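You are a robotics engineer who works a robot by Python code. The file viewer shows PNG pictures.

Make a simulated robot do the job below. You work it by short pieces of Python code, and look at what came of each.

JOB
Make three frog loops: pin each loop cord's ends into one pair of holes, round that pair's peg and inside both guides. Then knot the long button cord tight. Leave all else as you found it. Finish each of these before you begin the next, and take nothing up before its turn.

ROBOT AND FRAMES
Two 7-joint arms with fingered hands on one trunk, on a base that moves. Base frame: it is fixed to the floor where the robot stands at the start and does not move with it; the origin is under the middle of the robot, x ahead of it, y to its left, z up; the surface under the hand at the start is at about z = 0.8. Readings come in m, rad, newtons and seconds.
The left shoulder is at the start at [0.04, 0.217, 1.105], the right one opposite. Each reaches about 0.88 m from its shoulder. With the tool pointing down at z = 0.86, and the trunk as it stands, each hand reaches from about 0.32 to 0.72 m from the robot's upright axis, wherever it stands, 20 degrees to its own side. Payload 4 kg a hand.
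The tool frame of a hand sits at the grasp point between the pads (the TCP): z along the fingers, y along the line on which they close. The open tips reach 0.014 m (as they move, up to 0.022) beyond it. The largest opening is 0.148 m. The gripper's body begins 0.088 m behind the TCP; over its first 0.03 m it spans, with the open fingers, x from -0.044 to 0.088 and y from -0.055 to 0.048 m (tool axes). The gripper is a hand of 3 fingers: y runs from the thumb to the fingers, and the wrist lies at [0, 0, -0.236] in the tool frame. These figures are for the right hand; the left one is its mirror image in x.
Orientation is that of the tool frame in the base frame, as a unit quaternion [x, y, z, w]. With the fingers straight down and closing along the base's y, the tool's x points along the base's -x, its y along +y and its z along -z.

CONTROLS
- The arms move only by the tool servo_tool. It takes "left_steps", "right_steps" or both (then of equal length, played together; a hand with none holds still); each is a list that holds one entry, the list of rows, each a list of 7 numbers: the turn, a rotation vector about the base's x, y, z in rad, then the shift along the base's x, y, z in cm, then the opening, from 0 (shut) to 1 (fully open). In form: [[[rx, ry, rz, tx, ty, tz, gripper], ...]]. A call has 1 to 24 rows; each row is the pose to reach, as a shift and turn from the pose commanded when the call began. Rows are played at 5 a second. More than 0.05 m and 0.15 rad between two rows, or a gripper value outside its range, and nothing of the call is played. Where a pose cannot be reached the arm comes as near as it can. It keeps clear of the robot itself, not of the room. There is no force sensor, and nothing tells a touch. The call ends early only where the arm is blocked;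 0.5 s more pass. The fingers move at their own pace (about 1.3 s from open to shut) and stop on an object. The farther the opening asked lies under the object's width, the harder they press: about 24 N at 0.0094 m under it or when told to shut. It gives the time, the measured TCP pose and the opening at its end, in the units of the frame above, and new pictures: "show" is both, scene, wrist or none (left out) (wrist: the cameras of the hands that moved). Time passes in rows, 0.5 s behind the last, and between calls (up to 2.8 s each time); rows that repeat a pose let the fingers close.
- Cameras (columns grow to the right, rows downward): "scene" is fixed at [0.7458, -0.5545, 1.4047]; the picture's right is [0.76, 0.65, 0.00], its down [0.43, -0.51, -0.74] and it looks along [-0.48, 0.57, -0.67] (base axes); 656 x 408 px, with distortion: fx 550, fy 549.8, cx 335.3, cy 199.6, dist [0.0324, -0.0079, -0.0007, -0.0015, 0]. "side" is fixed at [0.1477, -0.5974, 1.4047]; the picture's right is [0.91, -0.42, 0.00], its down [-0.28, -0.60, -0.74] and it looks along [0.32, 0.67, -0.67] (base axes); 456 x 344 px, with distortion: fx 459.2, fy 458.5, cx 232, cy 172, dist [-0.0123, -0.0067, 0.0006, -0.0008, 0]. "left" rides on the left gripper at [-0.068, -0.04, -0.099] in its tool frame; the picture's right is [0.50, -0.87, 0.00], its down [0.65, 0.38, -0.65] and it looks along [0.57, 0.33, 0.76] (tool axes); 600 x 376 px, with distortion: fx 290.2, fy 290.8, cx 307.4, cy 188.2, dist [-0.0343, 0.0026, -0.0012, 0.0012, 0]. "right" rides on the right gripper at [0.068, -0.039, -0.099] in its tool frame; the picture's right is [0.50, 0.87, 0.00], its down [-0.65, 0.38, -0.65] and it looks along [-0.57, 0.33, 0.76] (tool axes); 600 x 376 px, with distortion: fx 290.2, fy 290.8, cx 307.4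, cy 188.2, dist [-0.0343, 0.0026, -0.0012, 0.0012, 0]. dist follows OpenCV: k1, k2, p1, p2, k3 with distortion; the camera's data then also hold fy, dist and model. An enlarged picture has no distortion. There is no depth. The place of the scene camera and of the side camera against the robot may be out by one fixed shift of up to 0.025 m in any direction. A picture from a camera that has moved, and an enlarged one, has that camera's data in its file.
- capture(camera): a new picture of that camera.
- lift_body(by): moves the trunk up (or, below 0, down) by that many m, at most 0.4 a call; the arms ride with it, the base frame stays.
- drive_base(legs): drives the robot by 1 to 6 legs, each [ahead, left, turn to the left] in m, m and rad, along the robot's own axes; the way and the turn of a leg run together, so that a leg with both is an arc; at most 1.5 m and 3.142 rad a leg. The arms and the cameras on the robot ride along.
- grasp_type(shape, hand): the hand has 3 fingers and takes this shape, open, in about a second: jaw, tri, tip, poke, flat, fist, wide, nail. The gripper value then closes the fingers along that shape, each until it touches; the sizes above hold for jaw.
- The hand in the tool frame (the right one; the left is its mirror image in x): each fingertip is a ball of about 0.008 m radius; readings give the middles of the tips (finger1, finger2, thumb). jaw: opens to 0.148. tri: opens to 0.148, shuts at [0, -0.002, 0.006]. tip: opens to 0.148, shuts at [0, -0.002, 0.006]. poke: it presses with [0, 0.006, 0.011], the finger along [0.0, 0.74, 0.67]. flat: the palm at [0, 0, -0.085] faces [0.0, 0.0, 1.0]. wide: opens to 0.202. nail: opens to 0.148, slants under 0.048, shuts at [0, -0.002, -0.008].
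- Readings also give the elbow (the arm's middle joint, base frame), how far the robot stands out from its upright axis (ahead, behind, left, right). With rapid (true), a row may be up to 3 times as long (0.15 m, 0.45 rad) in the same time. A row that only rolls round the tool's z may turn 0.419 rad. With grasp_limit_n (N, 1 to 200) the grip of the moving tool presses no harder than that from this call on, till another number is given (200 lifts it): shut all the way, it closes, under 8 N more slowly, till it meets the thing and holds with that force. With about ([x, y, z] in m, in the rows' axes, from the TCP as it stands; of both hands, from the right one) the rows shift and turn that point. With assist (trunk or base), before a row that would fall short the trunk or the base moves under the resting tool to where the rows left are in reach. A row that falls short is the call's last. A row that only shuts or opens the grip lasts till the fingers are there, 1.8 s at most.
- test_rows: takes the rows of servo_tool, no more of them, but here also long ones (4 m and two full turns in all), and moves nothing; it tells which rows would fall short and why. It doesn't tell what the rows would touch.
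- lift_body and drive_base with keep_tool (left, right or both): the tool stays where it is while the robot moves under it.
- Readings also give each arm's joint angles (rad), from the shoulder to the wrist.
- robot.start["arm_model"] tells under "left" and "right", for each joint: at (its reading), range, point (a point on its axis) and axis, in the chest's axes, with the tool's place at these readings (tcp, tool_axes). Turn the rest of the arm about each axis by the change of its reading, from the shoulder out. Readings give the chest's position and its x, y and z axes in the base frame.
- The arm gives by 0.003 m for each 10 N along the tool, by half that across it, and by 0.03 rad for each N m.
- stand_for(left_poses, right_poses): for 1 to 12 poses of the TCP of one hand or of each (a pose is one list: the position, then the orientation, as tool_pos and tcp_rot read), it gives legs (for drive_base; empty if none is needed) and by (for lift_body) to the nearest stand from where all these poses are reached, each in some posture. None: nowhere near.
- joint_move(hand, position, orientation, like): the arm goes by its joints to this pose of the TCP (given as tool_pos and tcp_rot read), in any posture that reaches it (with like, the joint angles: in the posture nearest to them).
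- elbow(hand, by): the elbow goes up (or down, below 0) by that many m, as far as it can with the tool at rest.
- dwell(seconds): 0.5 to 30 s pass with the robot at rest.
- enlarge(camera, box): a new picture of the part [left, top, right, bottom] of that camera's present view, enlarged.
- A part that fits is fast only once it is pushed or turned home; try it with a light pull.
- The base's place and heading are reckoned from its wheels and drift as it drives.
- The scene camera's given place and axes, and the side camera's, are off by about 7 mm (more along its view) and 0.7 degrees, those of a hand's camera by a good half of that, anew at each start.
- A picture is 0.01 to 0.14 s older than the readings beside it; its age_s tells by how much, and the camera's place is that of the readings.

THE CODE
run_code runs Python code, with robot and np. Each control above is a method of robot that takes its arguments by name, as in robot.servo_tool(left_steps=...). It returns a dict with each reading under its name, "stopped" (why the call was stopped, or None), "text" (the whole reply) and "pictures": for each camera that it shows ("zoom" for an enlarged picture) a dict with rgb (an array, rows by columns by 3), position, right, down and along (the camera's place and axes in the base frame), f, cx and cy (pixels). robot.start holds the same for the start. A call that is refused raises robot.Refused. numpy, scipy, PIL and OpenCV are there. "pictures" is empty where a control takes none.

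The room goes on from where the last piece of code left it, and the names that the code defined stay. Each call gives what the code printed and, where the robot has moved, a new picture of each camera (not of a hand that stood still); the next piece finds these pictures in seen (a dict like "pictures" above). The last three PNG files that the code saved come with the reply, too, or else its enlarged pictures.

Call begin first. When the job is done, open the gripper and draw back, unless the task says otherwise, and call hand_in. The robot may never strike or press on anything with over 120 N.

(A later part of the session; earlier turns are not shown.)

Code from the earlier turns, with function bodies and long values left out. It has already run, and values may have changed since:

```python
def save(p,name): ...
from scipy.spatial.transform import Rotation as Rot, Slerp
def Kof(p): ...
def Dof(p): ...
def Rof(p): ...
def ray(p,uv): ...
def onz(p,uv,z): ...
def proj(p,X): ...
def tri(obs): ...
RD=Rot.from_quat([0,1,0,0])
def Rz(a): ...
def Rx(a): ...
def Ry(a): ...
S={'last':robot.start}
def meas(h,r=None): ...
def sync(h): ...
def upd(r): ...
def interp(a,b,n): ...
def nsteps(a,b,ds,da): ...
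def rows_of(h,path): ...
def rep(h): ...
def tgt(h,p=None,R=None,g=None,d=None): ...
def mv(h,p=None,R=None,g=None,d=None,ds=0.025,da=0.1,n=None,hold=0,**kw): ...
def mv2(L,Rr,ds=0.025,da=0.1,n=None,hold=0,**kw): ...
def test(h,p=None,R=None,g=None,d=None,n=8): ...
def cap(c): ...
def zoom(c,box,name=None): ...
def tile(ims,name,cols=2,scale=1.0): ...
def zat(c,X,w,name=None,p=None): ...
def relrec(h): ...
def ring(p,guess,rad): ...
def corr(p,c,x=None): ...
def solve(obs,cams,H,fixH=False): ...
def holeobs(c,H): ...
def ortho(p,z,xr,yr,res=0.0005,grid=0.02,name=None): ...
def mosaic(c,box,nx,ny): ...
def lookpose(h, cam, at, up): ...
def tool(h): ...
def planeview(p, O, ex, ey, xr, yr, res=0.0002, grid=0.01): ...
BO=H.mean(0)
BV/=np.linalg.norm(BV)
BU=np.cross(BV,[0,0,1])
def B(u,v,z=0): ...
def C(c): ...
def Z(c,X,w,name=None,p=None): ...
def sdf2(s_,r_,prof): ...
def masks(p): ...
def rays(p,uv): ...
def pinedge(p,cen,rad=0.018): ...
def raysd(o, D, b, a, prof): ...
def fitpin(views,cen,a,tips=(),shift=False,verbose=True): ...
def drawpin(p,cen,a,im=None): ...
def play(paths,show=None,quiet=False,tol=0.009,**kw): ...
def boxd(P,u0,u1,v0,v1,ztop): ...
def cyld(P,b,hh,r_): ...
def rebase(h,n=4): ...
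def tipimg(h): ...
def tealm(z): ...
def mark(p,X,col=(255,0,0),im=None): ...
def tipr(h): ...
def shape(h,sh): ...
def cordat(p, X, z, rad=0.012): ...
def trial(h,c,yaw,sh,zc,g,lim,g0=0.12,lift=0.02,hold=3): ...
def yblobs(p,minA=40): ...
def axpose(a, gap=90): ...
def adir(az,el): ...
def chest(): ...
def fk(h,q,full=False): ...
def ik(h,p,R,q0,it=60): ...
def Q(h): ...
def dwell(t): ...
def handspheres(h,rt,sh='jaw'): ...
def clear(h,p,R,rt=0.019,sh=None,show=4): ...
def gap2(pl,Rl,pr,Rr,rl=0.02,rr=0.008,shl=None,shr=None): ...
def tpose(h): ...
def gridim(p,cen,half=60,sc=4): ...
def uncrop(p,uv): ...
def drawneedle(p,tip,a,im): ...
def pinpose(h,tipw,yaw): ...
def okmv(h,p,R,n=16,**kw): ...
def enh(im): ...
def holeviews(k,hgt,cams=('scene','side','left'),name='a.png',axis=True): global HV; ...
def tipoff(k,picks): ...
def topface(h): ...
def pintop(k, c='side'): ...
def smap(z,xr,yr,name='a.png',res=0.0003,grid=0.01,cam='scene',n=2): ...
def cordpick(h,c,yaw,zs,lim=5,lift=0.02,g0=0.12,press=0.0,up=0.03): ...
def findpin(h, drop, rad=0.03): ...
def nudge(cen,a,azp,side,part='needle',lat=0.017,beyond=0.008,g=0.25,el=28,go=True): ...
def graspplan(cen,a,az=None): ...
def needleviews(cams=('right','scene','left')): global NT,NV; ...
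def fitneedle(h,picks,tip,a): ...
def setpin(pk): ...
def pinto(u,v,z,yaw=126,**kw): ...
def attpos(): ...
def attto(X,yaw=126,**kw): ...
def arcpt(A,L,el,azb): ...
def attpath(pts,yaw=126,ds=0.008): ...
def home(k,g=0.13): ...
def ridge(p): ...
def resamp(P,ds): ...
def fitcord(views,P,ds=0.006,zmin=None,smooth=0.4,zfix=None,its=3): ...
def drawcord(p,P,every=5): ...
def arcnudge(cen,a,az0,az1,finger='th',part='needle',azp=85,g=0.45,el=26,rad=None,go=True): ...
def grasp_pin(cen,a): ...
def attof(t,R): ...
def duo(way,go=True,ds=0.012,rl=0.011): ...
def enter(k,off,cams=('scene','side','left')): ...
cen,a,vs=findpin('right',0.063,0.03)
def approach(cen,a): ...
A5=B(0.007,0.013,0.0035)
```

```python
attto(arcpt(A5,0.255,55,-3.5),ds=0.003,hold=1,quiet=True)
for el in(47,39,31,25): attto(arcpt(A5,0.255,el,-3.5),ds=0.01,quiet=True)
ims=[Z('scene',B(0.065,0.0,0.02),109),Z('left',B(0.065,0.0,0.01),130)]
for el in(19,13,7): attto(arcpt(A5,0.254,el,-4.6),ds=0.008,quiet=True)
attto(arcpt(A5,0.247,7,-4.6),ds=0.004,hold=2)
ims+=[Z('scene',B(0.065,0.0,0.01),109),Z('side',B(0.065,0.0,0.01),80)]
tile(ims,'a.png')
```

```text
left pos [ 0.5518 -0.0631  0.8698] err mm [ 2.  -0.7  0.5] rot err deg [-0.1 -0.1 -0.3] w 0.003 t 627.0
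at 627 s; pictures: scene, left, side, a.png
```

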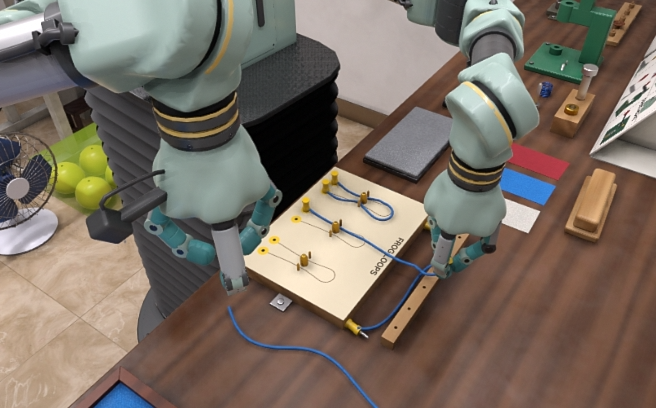

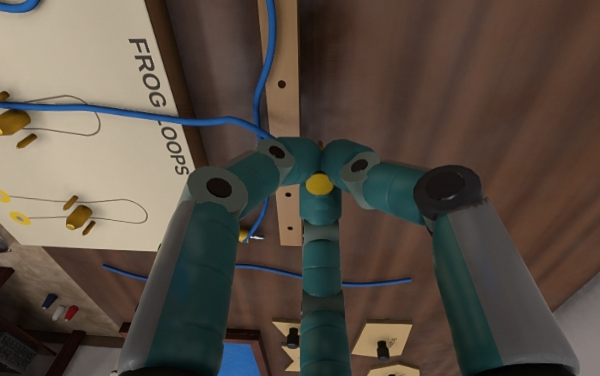

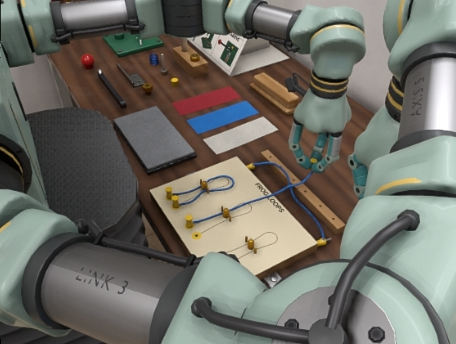

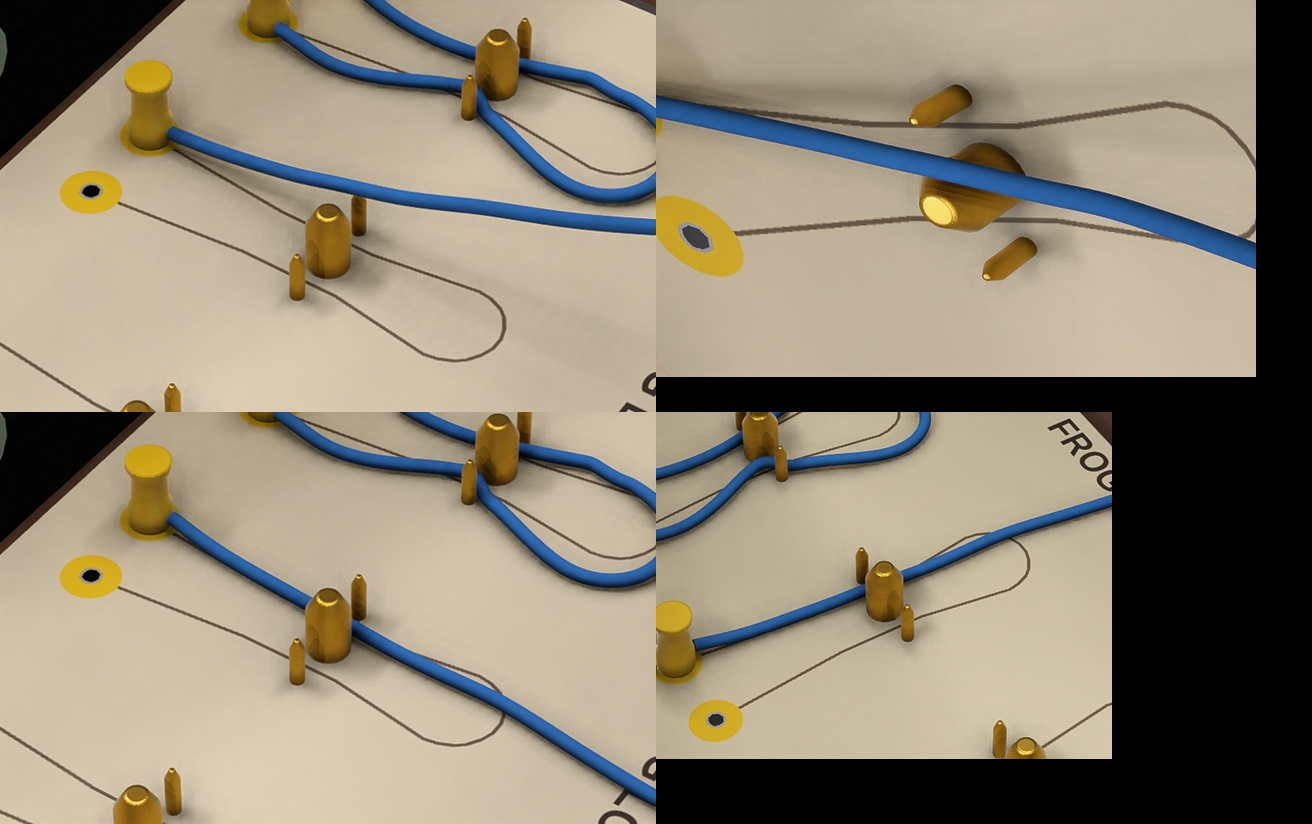

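```python
def roundpeg(v0):
    attpath([B(u,v-0.08+v0,z) for u,v,z in[(0.245,0.10,0.04),(0.228,0.11,0.048),(0.215,0.08,0.05),(0.195,0.05,0.05),(0.16,0.03,0.05),(0.12,0.03,0.05)]])
    ims=[Z('scene',B(0.10,v0-0.01,0.01),150)]
    attpath([B(u,v-0.08+v0,z) for u,v,z in[(0.09,0.05,0.052),(0.06,0.07,0.052),(0.04,0.08,0.052)]])
    ims+=[Z('scene',B(0.08,v0,0.01),130),Z('left',B(0.075,v0,0.01),200),Z('side',B(0.075,v0,0.01),100)]
    tile(ims,'a.png')
roundpeg(0)
```

```text
left pos [ 0.4229 -0.1188  0.8864] err mm [-0.3 -0.5  0.7] rot err deg [-0.1 -0.1 -0.3] w 0.0033 t 633.5
left pos [ 0.339  -0.0775  0.8878] err mm [ 0.3 -1.3  0.1] rot err deg [-0.1 -0.1 -0.3] w 0.003 t 636.6
at 637 s; pictures: scene, left, side, a.png
```

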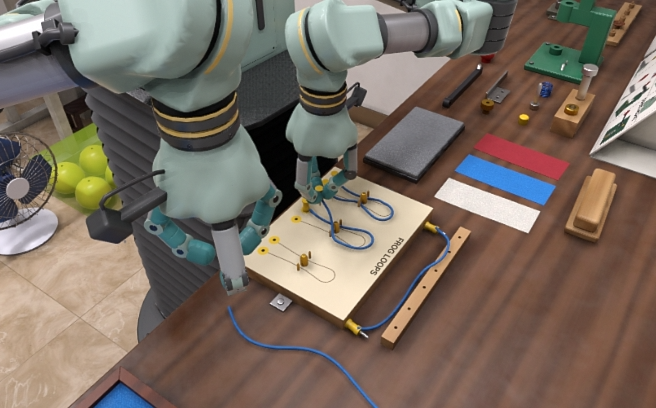

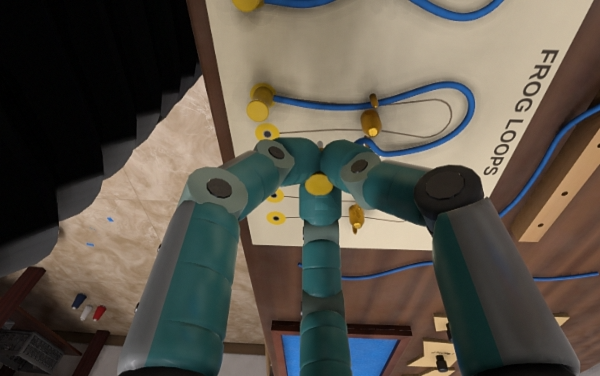

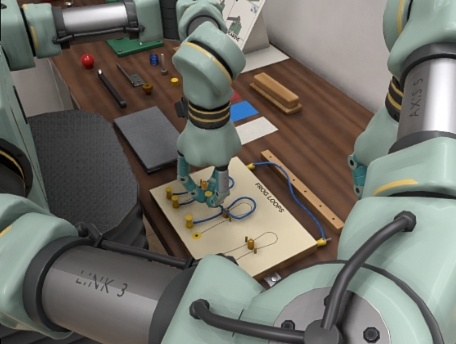

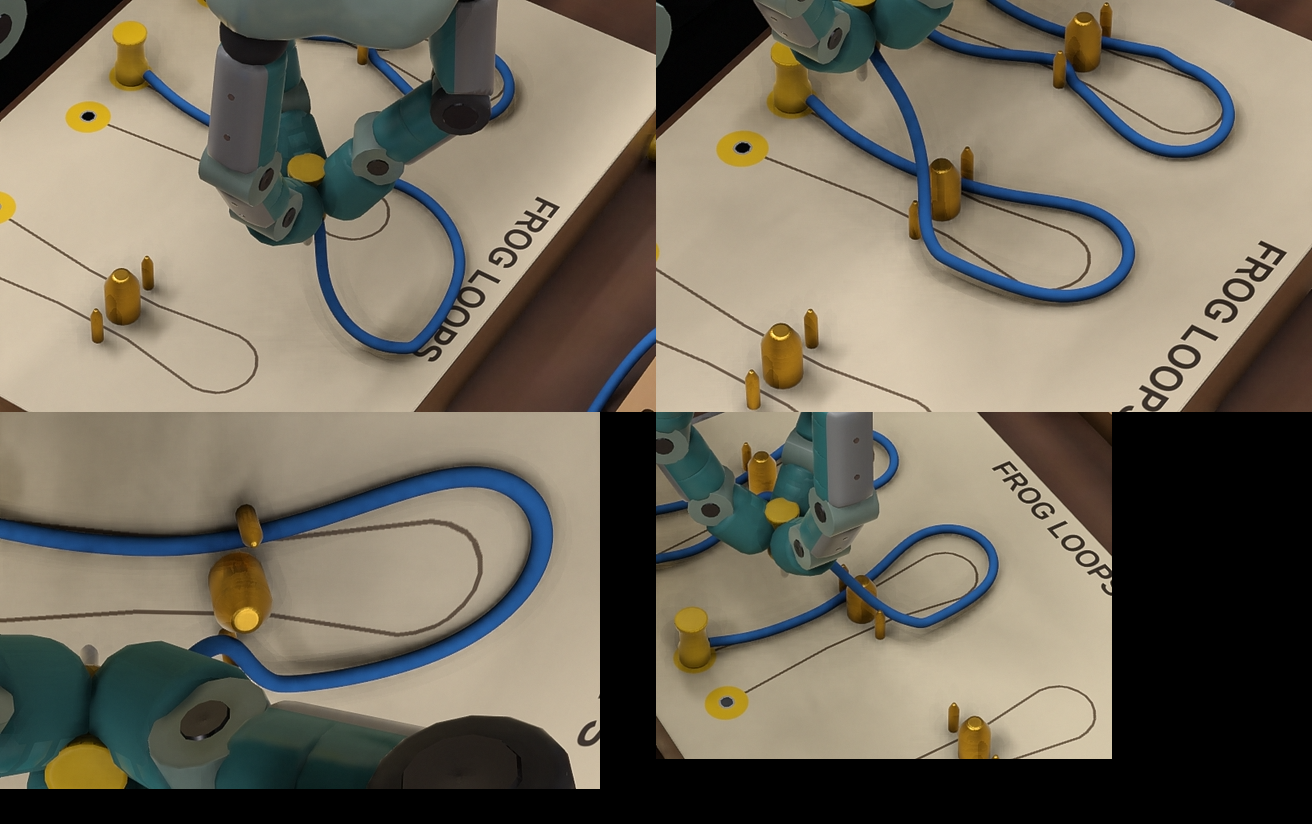

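```python
attpath([B(0.028,0.003,0.050),B(0.018,0.0,0.044)])
tile([Z('scene',B(0.06,0,0.01),109),Z('left',B(0.065,0,0.01),160),Z('side',B(0.06,0,0.01),76)],'a.png')
```

```text
left pos [ 0.3176 -0.079   0.8805] err mm [ 0.7 -0.6  0.8] rot err deg [-0.1  0.  -0.4] w 0.0031 t 638.4
at 638 s; pictures: scene, left, side, a.png
```

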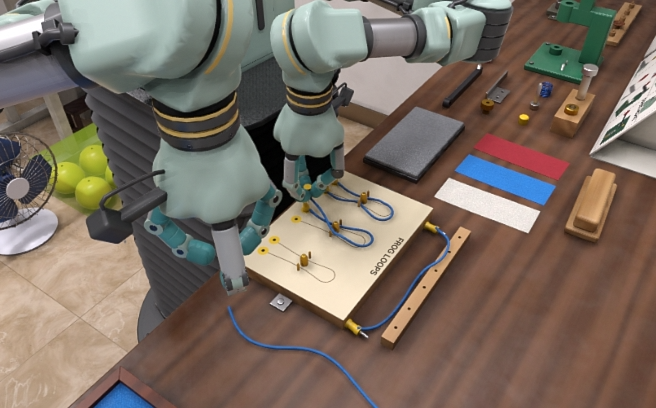

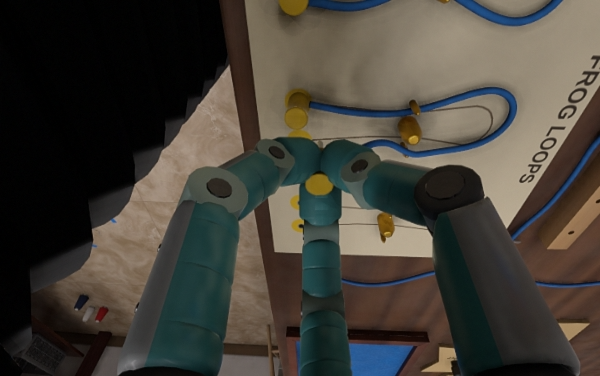

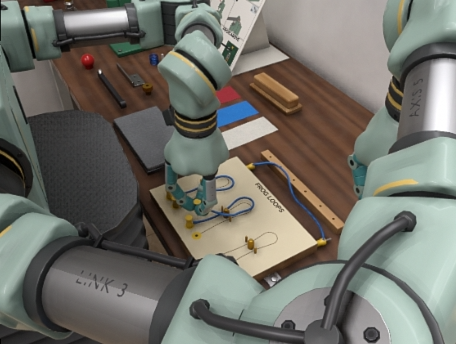

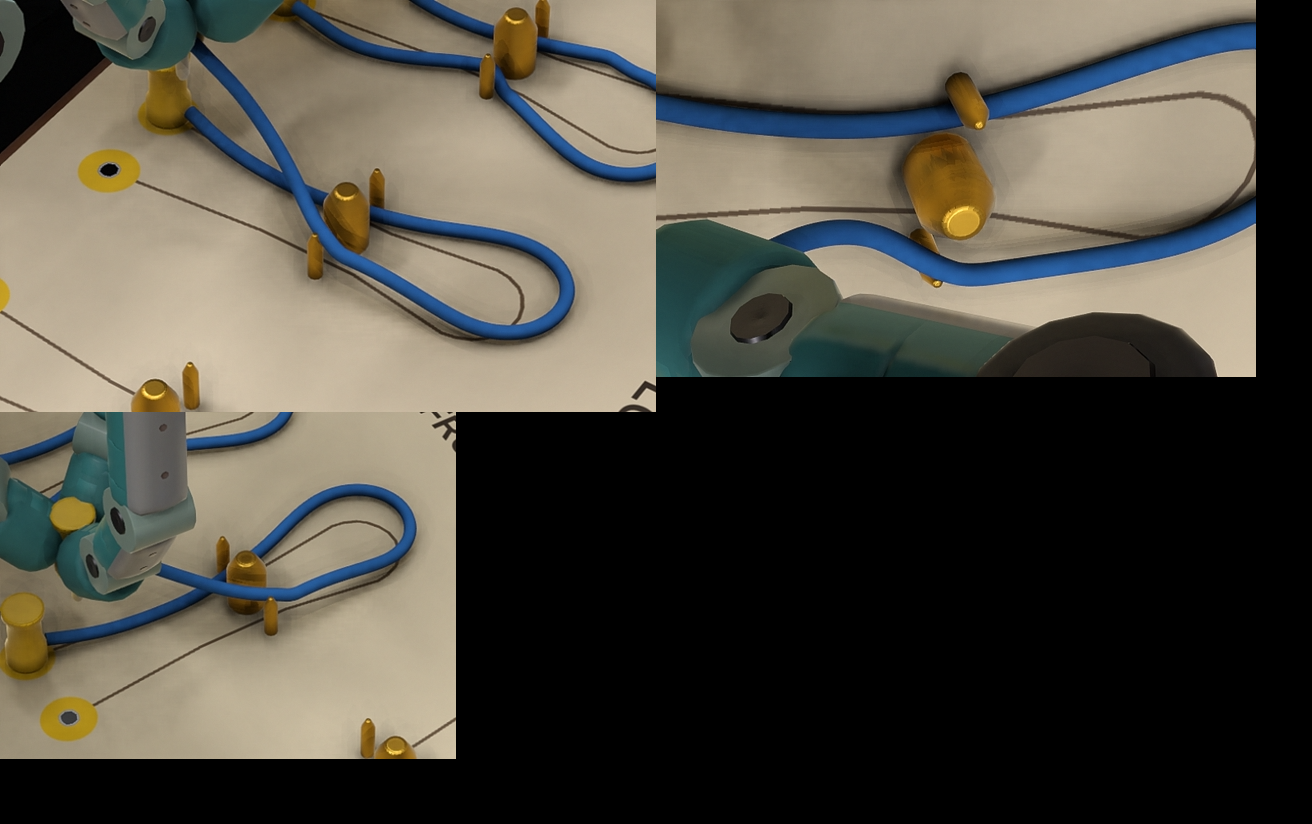

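```python
pinto(0.012,-0.006,0.016,ds=0.004,quiet=True)
pinto(0.0,-0.013,0.011,ds=0.004,quiet=True)
pinto(0.0,-0.013,0.005,ds=0.003,hold=2)
tile([Z('scene',B(0.06,0,0.01),109),Z('side',B(0.06,0,0.01),76)],'b.png')
holeviews(2,0.005)
```

```text
left pos [ 0.307  -0.0954  0.8581] err mm [0.4 0.5 0.2] rot err deg [-0.1  0.  -0.4] w 0.0023 t 642.6
scene no ring [0. 0.] px/mm 20.2
side no ring [0. 0.] px/mm 20.4
left no ring [0. 0.] px/mm 20.0
at 643 s; pictures: scene, left, side, b.png, a.png
```

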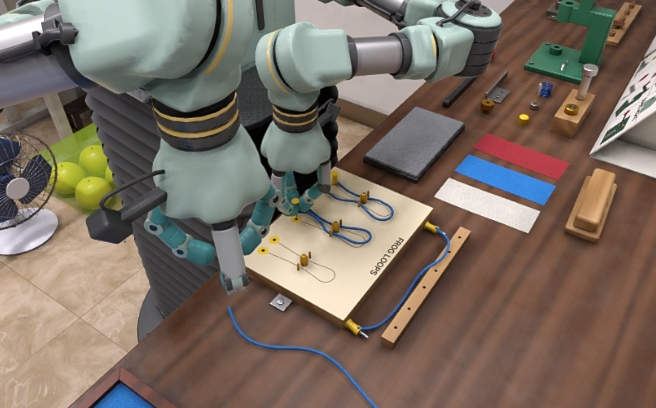

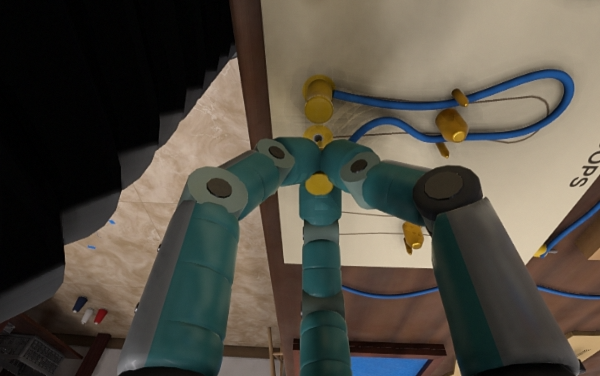

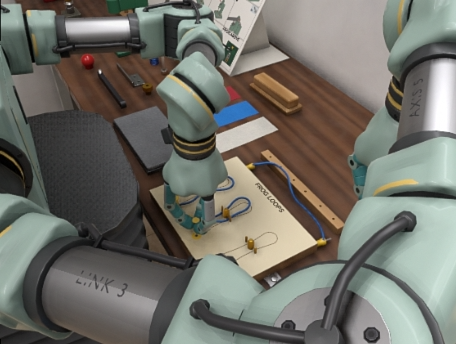

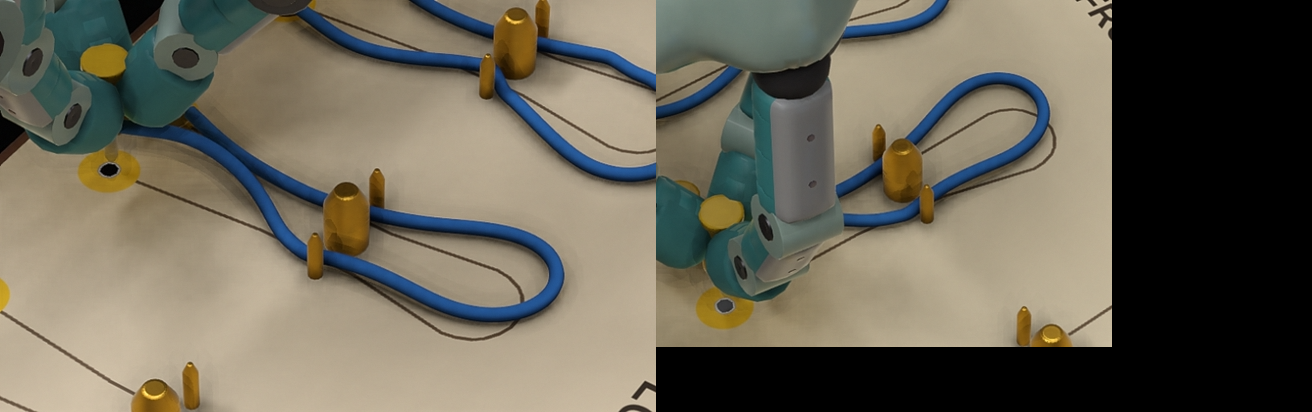

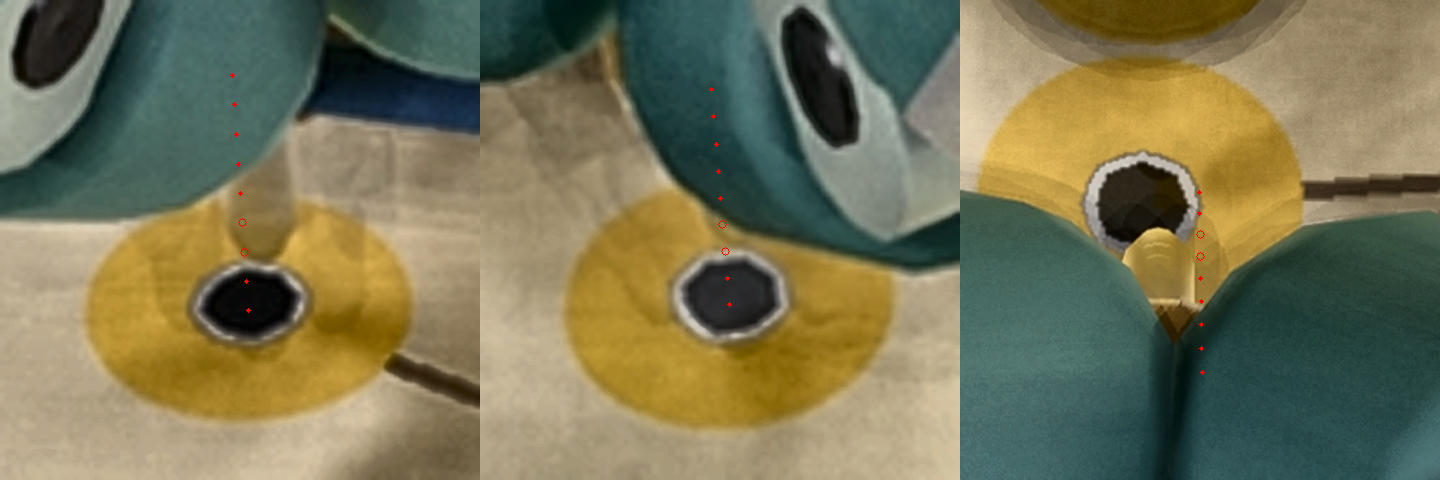

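```python
off=tipoff(2,[((250,302),(262,248)),(None,None),((182,203),(198,245))])
enter(2,off)
```

```text
tip - hole mm [0.79 0.2  4.07] [0.07 0.07]
left pos [ 0.3061 -0.0959  0.8515] err mm [0.3 0.2 0.7] rot err deg [-0.1  0.  -0.4] w 0.0034 t 645.4
scene no ring [0. 0.] px/mm 20.2
side no ring [0. 0.] px/mm 20.4
left no ring [0. 0.] px/mm 20.1
at 645 s; pictures: scene, left, side, a.png
```

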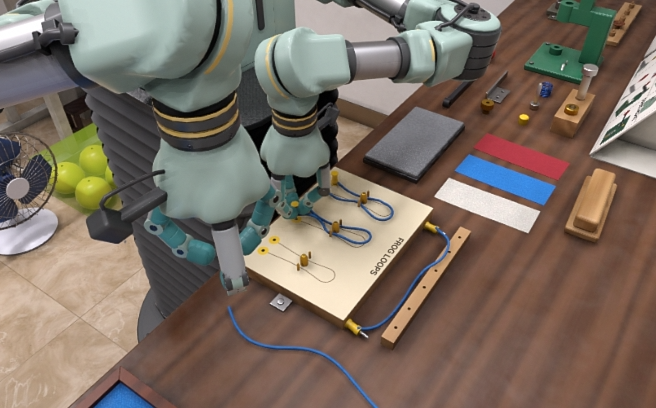

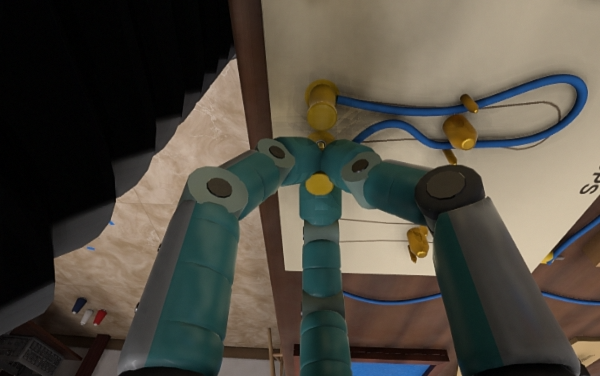

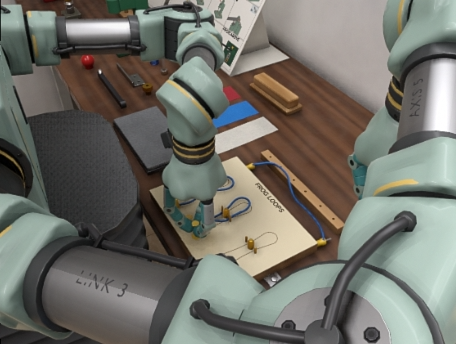

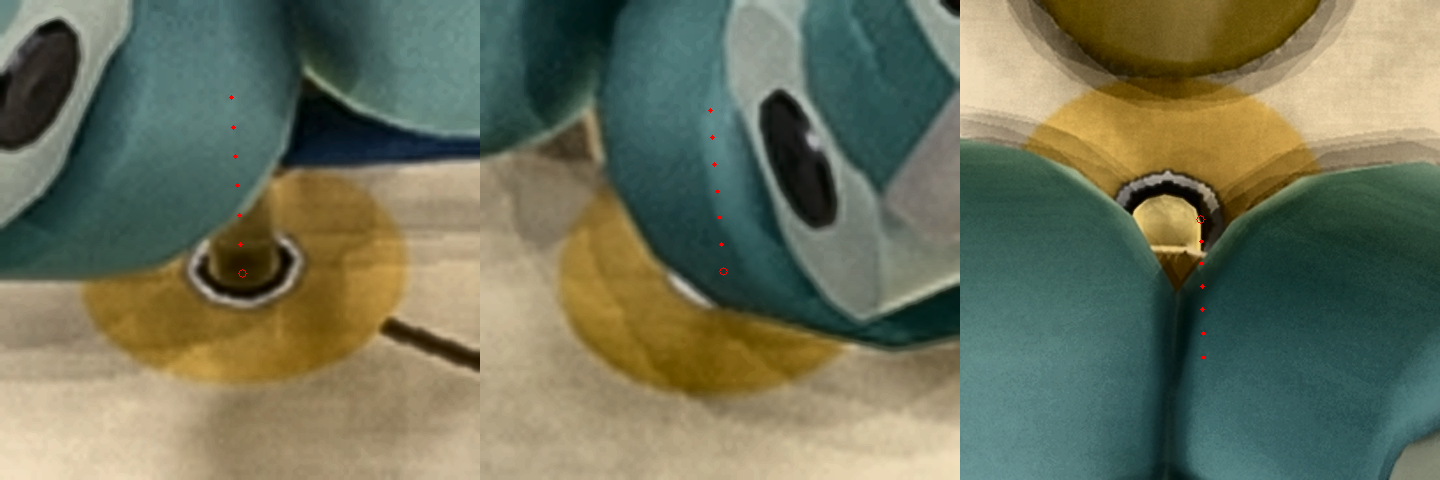

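```python
home(2)
mv('left',d=[0.03,0.03,0.04],quiet=True)
okmv('left',[0.45,0.10,0.95],Rz(140)*RD,g=0.5,quiet=True,hold=2)
print([pintop(k,c) for k in(2,3) for c in('side','scene')])
X=[0.505,0.0,0.81]
vs=[Z('scene',X,120),Z('side',X,100),Z('left',X,170)]
PB=fitcord(vs,[[0.476,0.032,0.812],[0.495,0.028,0.815],[0.513,0.012,0.817],[0.520,-0.012,0.817],[0.514,-0.04,0.812],[0.508,-0.065,0.803]],ds=0.005)
print(np.round(PB*1000,1))
tile([Z('scene',B(0.06,0,0.01),109),Z('side',B(0.06,0,0.01),90)],'b.png')
tile([drawcord(v,PB) for v in vs],'a.png')
```

```text
sunk 5.5 err [ 0.2 -0.6  1.2] [8.6 9.4 8.1]
sunk 7.7 err [ 0.3 -1.   4. ] [8.6 9.  8.1]
sunk 10.8 err [ 0.4 -2.   3.9] [8.6 9.  8.1]
sunk 10.9 err [ 0.4 -2.   5.3] [8.6 9.  8.1]
sunk 11.1 err [ 0.3 -1.9  6.6] [8.6 9.  8.1]
[21.8, 21.3, 21.1, 21.4]
[[476.7  35.1 812. ]
 [481.1  33.  812.3]
 [485.6  30.9 812.7]
 [490.1  29.  813.3]
 [494.4  26.9 814.3]
 [498.5  24.6 815.8]
 [502.3  21.9 817.3]
 [506.   18.9 818.4]
 [509.4  15.3 818.8]
 [512.3  11.4 818.9]
 [514.7   7.1 818.5]
 [516.6   2.6 818. ]
 [518.2  -2.  817.7]
 [519.3  -6.8 817.6]
 [520.  -11.7 817.5]
 [520.4 -16.6 817.5]
 [520.4 -21.5 817.6]
 [520.  -26.4 817.8]
 [519.1 -31.2 818. ]
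 [517.9 -36.  818.1]
 [516.4 -40.6 817.9]
 [514.8 -45.2 817.2]
 [513.4 -49.7 815.9]
 [512.2 -54.1 814. ]
 [511.3 -58.4 811.9]
 [510.7 -62.8 809.6]
 [510.2 -67.1 807.3]]
at 657 s; pictures: scene, left, side, b.png, a.png
```

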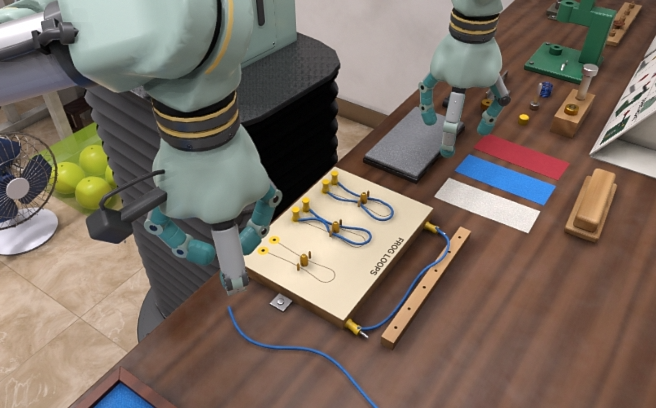

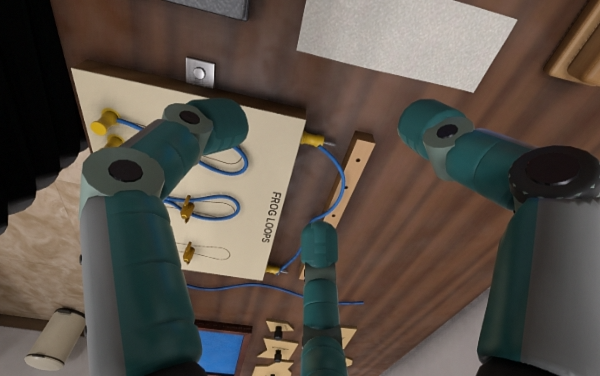

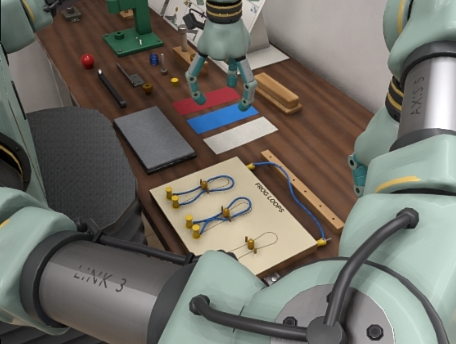

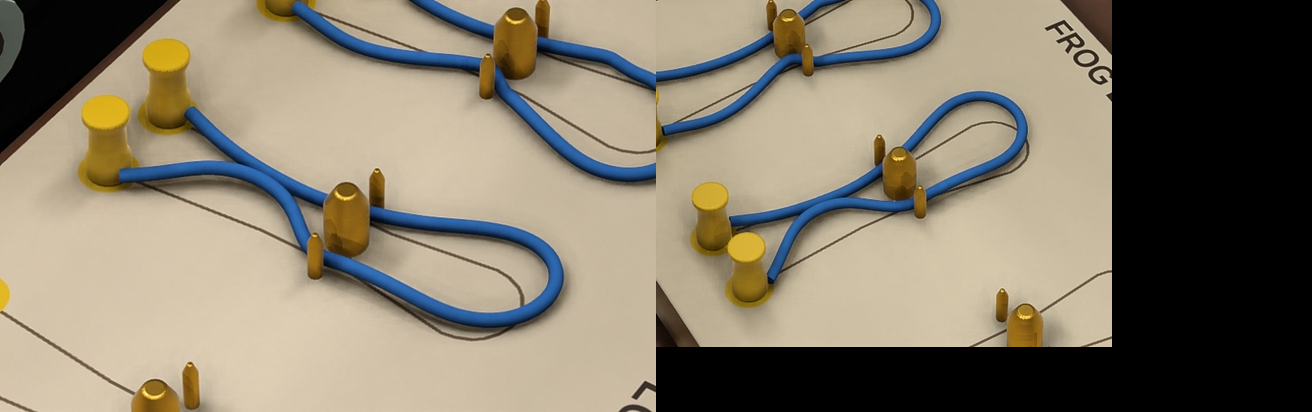

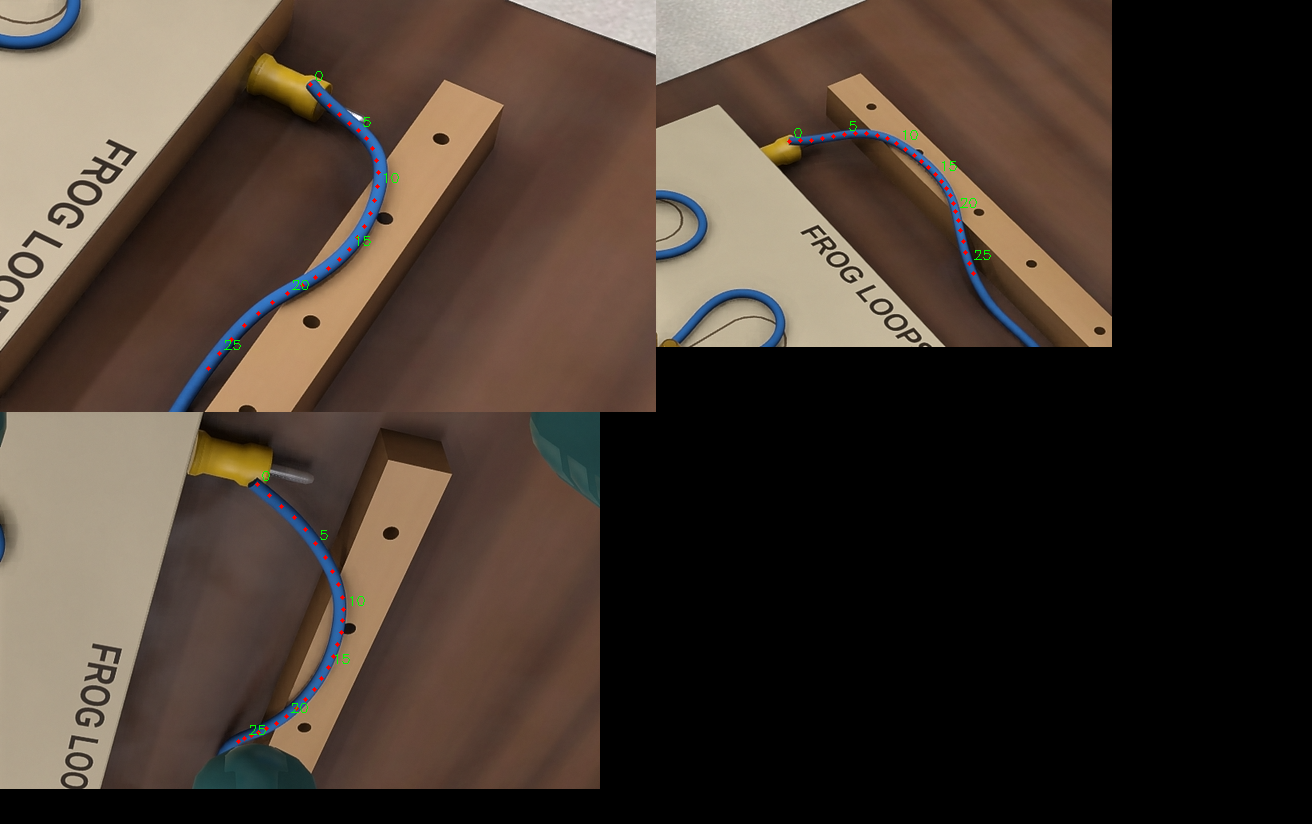

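```python
X=B(0.04,0,0.005)
vs=[Z('scene',X,109),Z('side',X,76)]
PL=fitcord(vs,[B(0.007,-0.016,0.004),B(0.02,-0.008,0.008),B(0.035,-0.003,0.012),B(0.05,-0.006,0.005),B(0.065,-0.009,0.002),B(0.08,-0.009,0.002)],ds=0.004,zmin=0.8228)
def toB(P): P=np.atleast_2d(P); return np.c_[(P-BO)@BU,(P-BO)@BV,P[:,2]-0.821]
print(np.round(toB(PL)*1000,1)); tile([drawcord(v,PL) for v in vs],'a.png')
```

```text
[[  7.7 -16.7   5.8]
 [ 10.3 -13.9   4.8]
 [ 12.9 -11.    4.3]
 [ 15.7  -8.1   4.2]
 [ 18.7  -5.5   4.4]
 [ 21.9  -3.1   4.7]
 [ 25.3  -1.    5.1]
 [ 28.8   0.7   5.5]
 [ 32.5   2.1   5.9]
 [ 36.4   2.9   5.7]
 [ 40.3   3.1   4.9]
 [ 44.1   2.5   3.8]
 [ 47.5   0.7   2.6]
 [ 50.7  -1.5   2.1]
 [ 53.7  -4.1   2.1]
 [ 56.8  -6.6   2.1]
 [ 60.2  -8.6   1.9]
 [ 64.2  -8.9   1.7]
 [ 68.1  -8.7   1.8]
 [ 72.1  -8.8   2.1]
 [ 76.1  -8.8   2.6]
 [ 80.   -8.9   3. ]]
at 657 s; pictures: a.png
```

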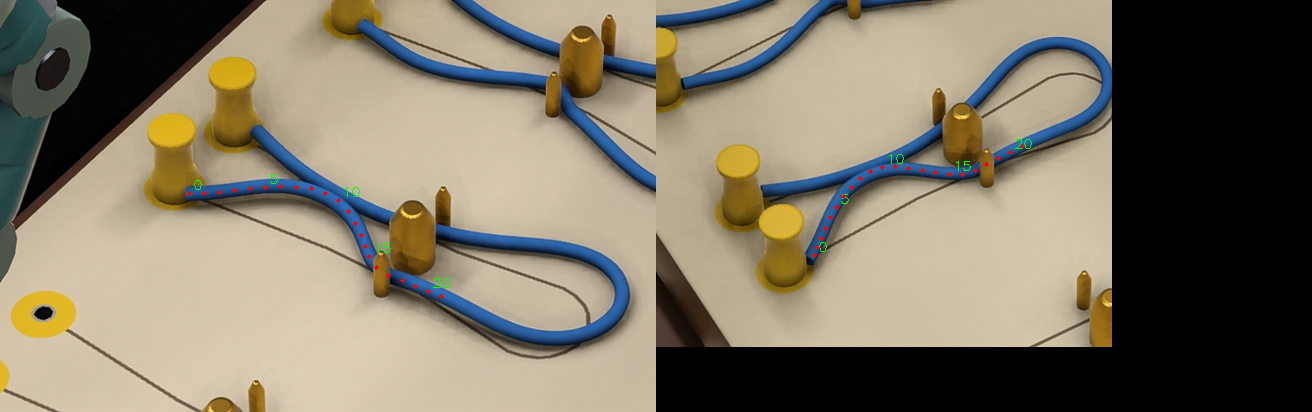

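```python
def tidy(v0,vin,u0=0.104,u1=0.121):
    R=Rot.from_rotvec(-BV*np.radians(16))*Rz(156)*RD
    okmv('left',B(0.18,v0,0.11),R,g=1,hold=4,quiet=True)
    f=np.array(S['last']['left_fingertips'][0]); print(f)
    at=lambda u,v,z: B(u,v,z+0.0095)-R.apply(f)
    okmv('left',at(u0,vin,0.02),R,ds=0.015,hold=1); okmv('left',at(u0,vin,0.003),R,ds=0.005,hold=1,quiet=True)
    ims=[Z('scene',B(0.08,v0,0.01),109)]
    okmv('left',at(u0,vin,0.0),R,ds=0.002,hold=1); okmv('left',at(u1,v0+0.001,0.0),R,ds=0.002,hold=1,quiet=True)
    ims+=[Z('scene',B(0.07,v0,0.01),109)]
    okmv('left',at(u1-0.004,v0+0.001,0.002),R,ds=0.002,quiet=True); mv('left',d=[0,0,0.06],ds=0.01,quiet=True)
    ims+=[Z('scene',B(0.07,v0,0.01),109),Z('side',B(0.06,v0,0.01),90)]; tile(ims,'a.png')
tidy(0,0.006)
```

```text
[-0.0713  0.0413  0.0055]
left pos [ 0.4835 -0.0617  0.8793] err mm [ 0.3 -2.1  0.8] rot err deg [ 0.3  0.1 -0.3] w 0.1462 t 660.6
left pos [ 0.4828 -0.0598  0.859 ] err mm [-0.4 -0.2  0.5] rot err deg [ 0.2  0.1 -0.3] w 0.1462 t 662.6
at 667 s; pictures: scene, left, side, a.png
```

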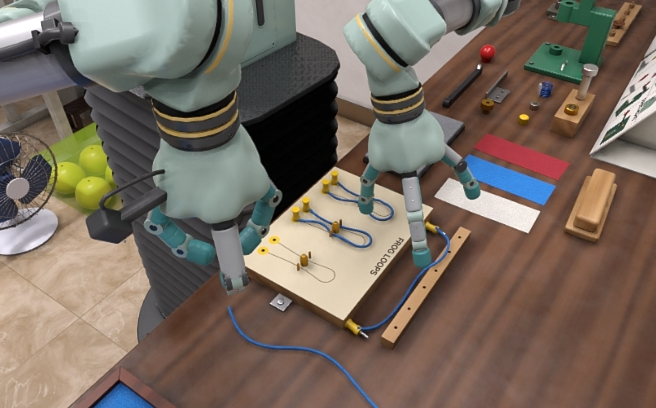

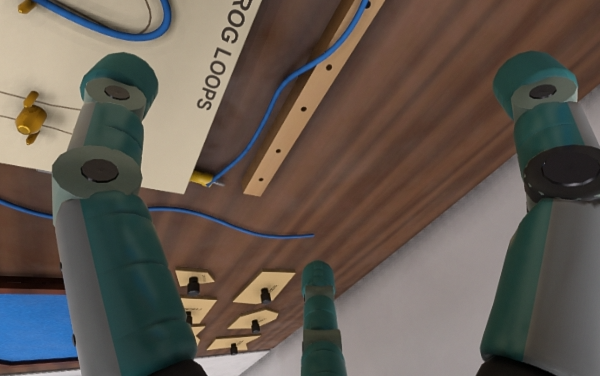

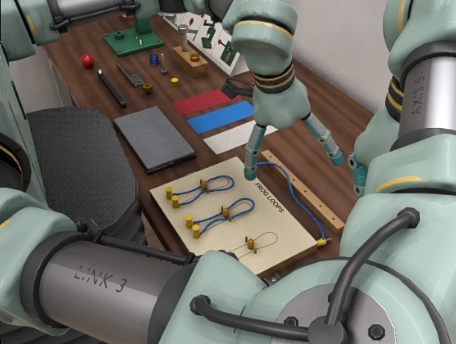

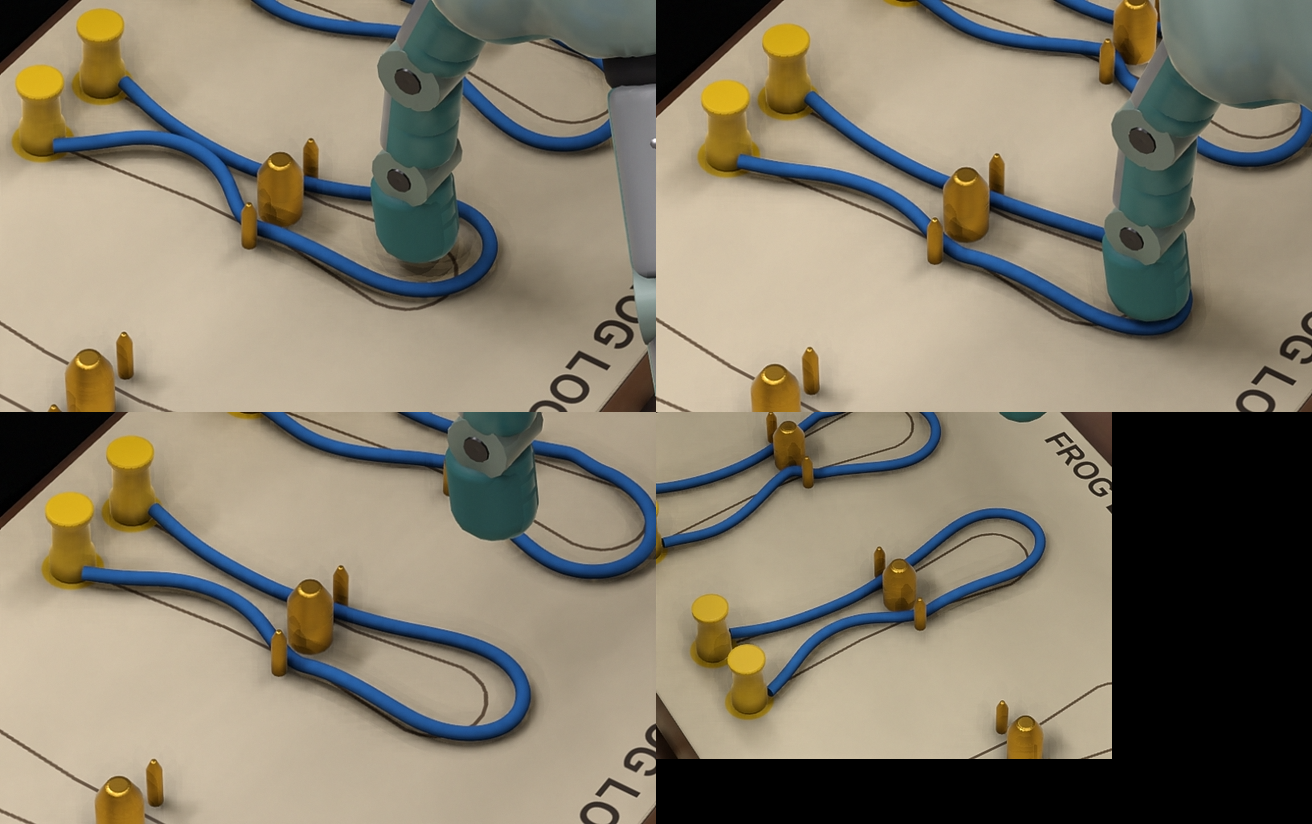

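```python
mv('left',[0.45,0.16,1.0],Rz(140)*RD,quiet=True); mv('left',g=0.3,quiet=True)
RACK=(0.214,0.236,-0.122,0.122,0.8152)
okmv('right',[0.517,-0.10,0.95],Rz(46)*RD,quiet=True)
cordpick('right',[0.5185,-0.001],46,0.8155,lift=0.025,g0=0.11)
G=meas('right')[0]; tile([Z('right',G,220),Z('scene',G,130)],'a.png')
```

```text
[('rack', -1.0, 'f2tip'), ('board', 11.3, 'f1j'), ('table', 13.9, 'f1tip'), ('brk', 86.7, 'f1m')]
offset [-2.2686  0.1751  1.3068]
z 0.8181 0.8187 [8.4 7.9 6.5] [-5.7 -6.5 -4.9] 0.0002
at 684 s; pictures: scene, right, left, side, a.png
```

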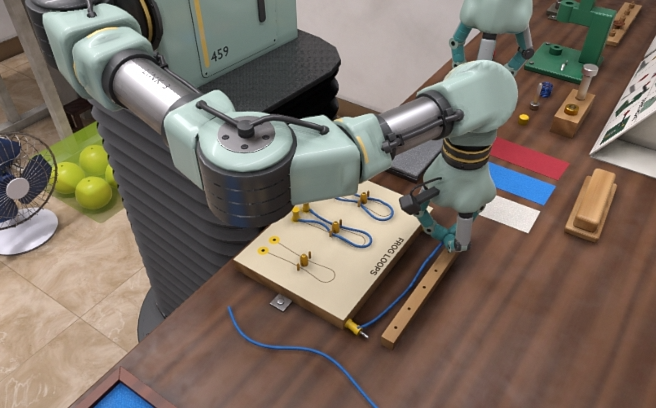

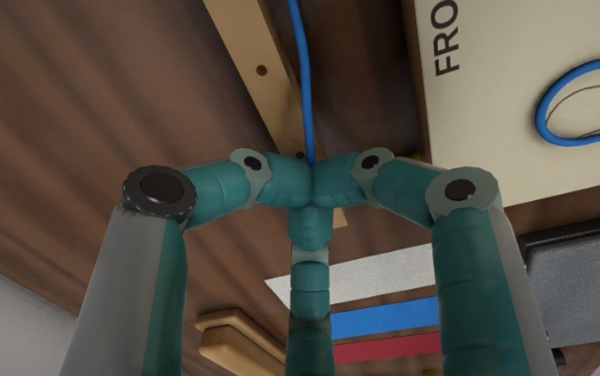

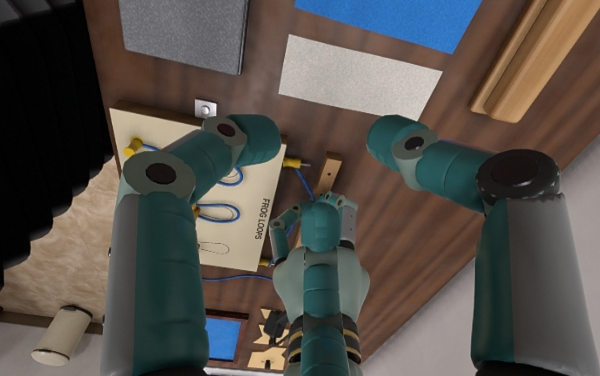

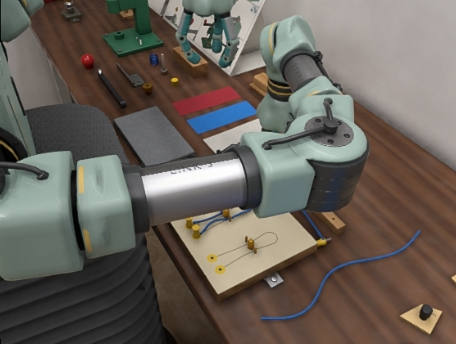

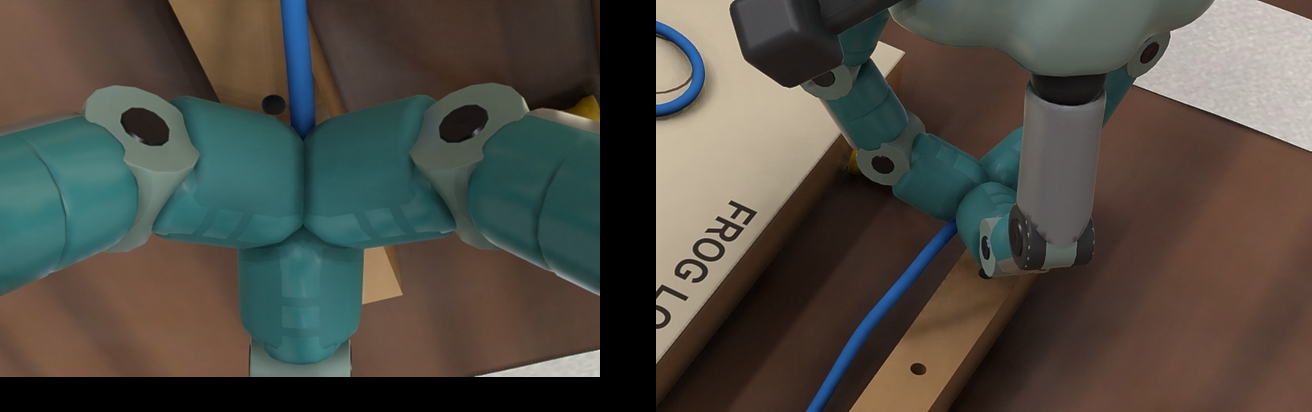

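```python
mv('right',[0.497,0.0,0.865],ds=0.005,quiet=True)
mv('right',[0.495,-0.012,0.905],ds=0.005,quiet=True)
mv('right',[0.497,-0.15,0.955],Rz(60)*RD,ds=0.01,quiet=True)
mv('right',[0.50,-0.175,1.0],ds=0.006,quiet=True)
mv('right',[0.50,-0.175,1.06],ds=0.005,quiet=True)
mv('right',[0.47,-0.15,1.125],ds=0.008,hold=4,quiet=True); dwell(2)
cen,a,vs=findpin('right',0.20,0.04)
cenU,aU,vu=findpin('right',0.065,0.03)
tile([drawpin(v,cen,a) for v in vs]+[drawpin(v,cenU,aU) if aU is not None else v['rgb'] for v in vu],'a.png')
```

```text
pin centre [ 0.4581 -0.1616  0.9245] axis(up) [-0.9489 -0.1261  0.2894] az -172 el 16.8 mad 0.17 [114, 135]
pin centre [ 0.4619 -0.1356  1.0702] axis(up) [0.5097 0.7954 0.328 ] az 57 el 19.1 mad 0.13 [130, 121]
at 704 s; pictures: scene, right, side, a.png
```

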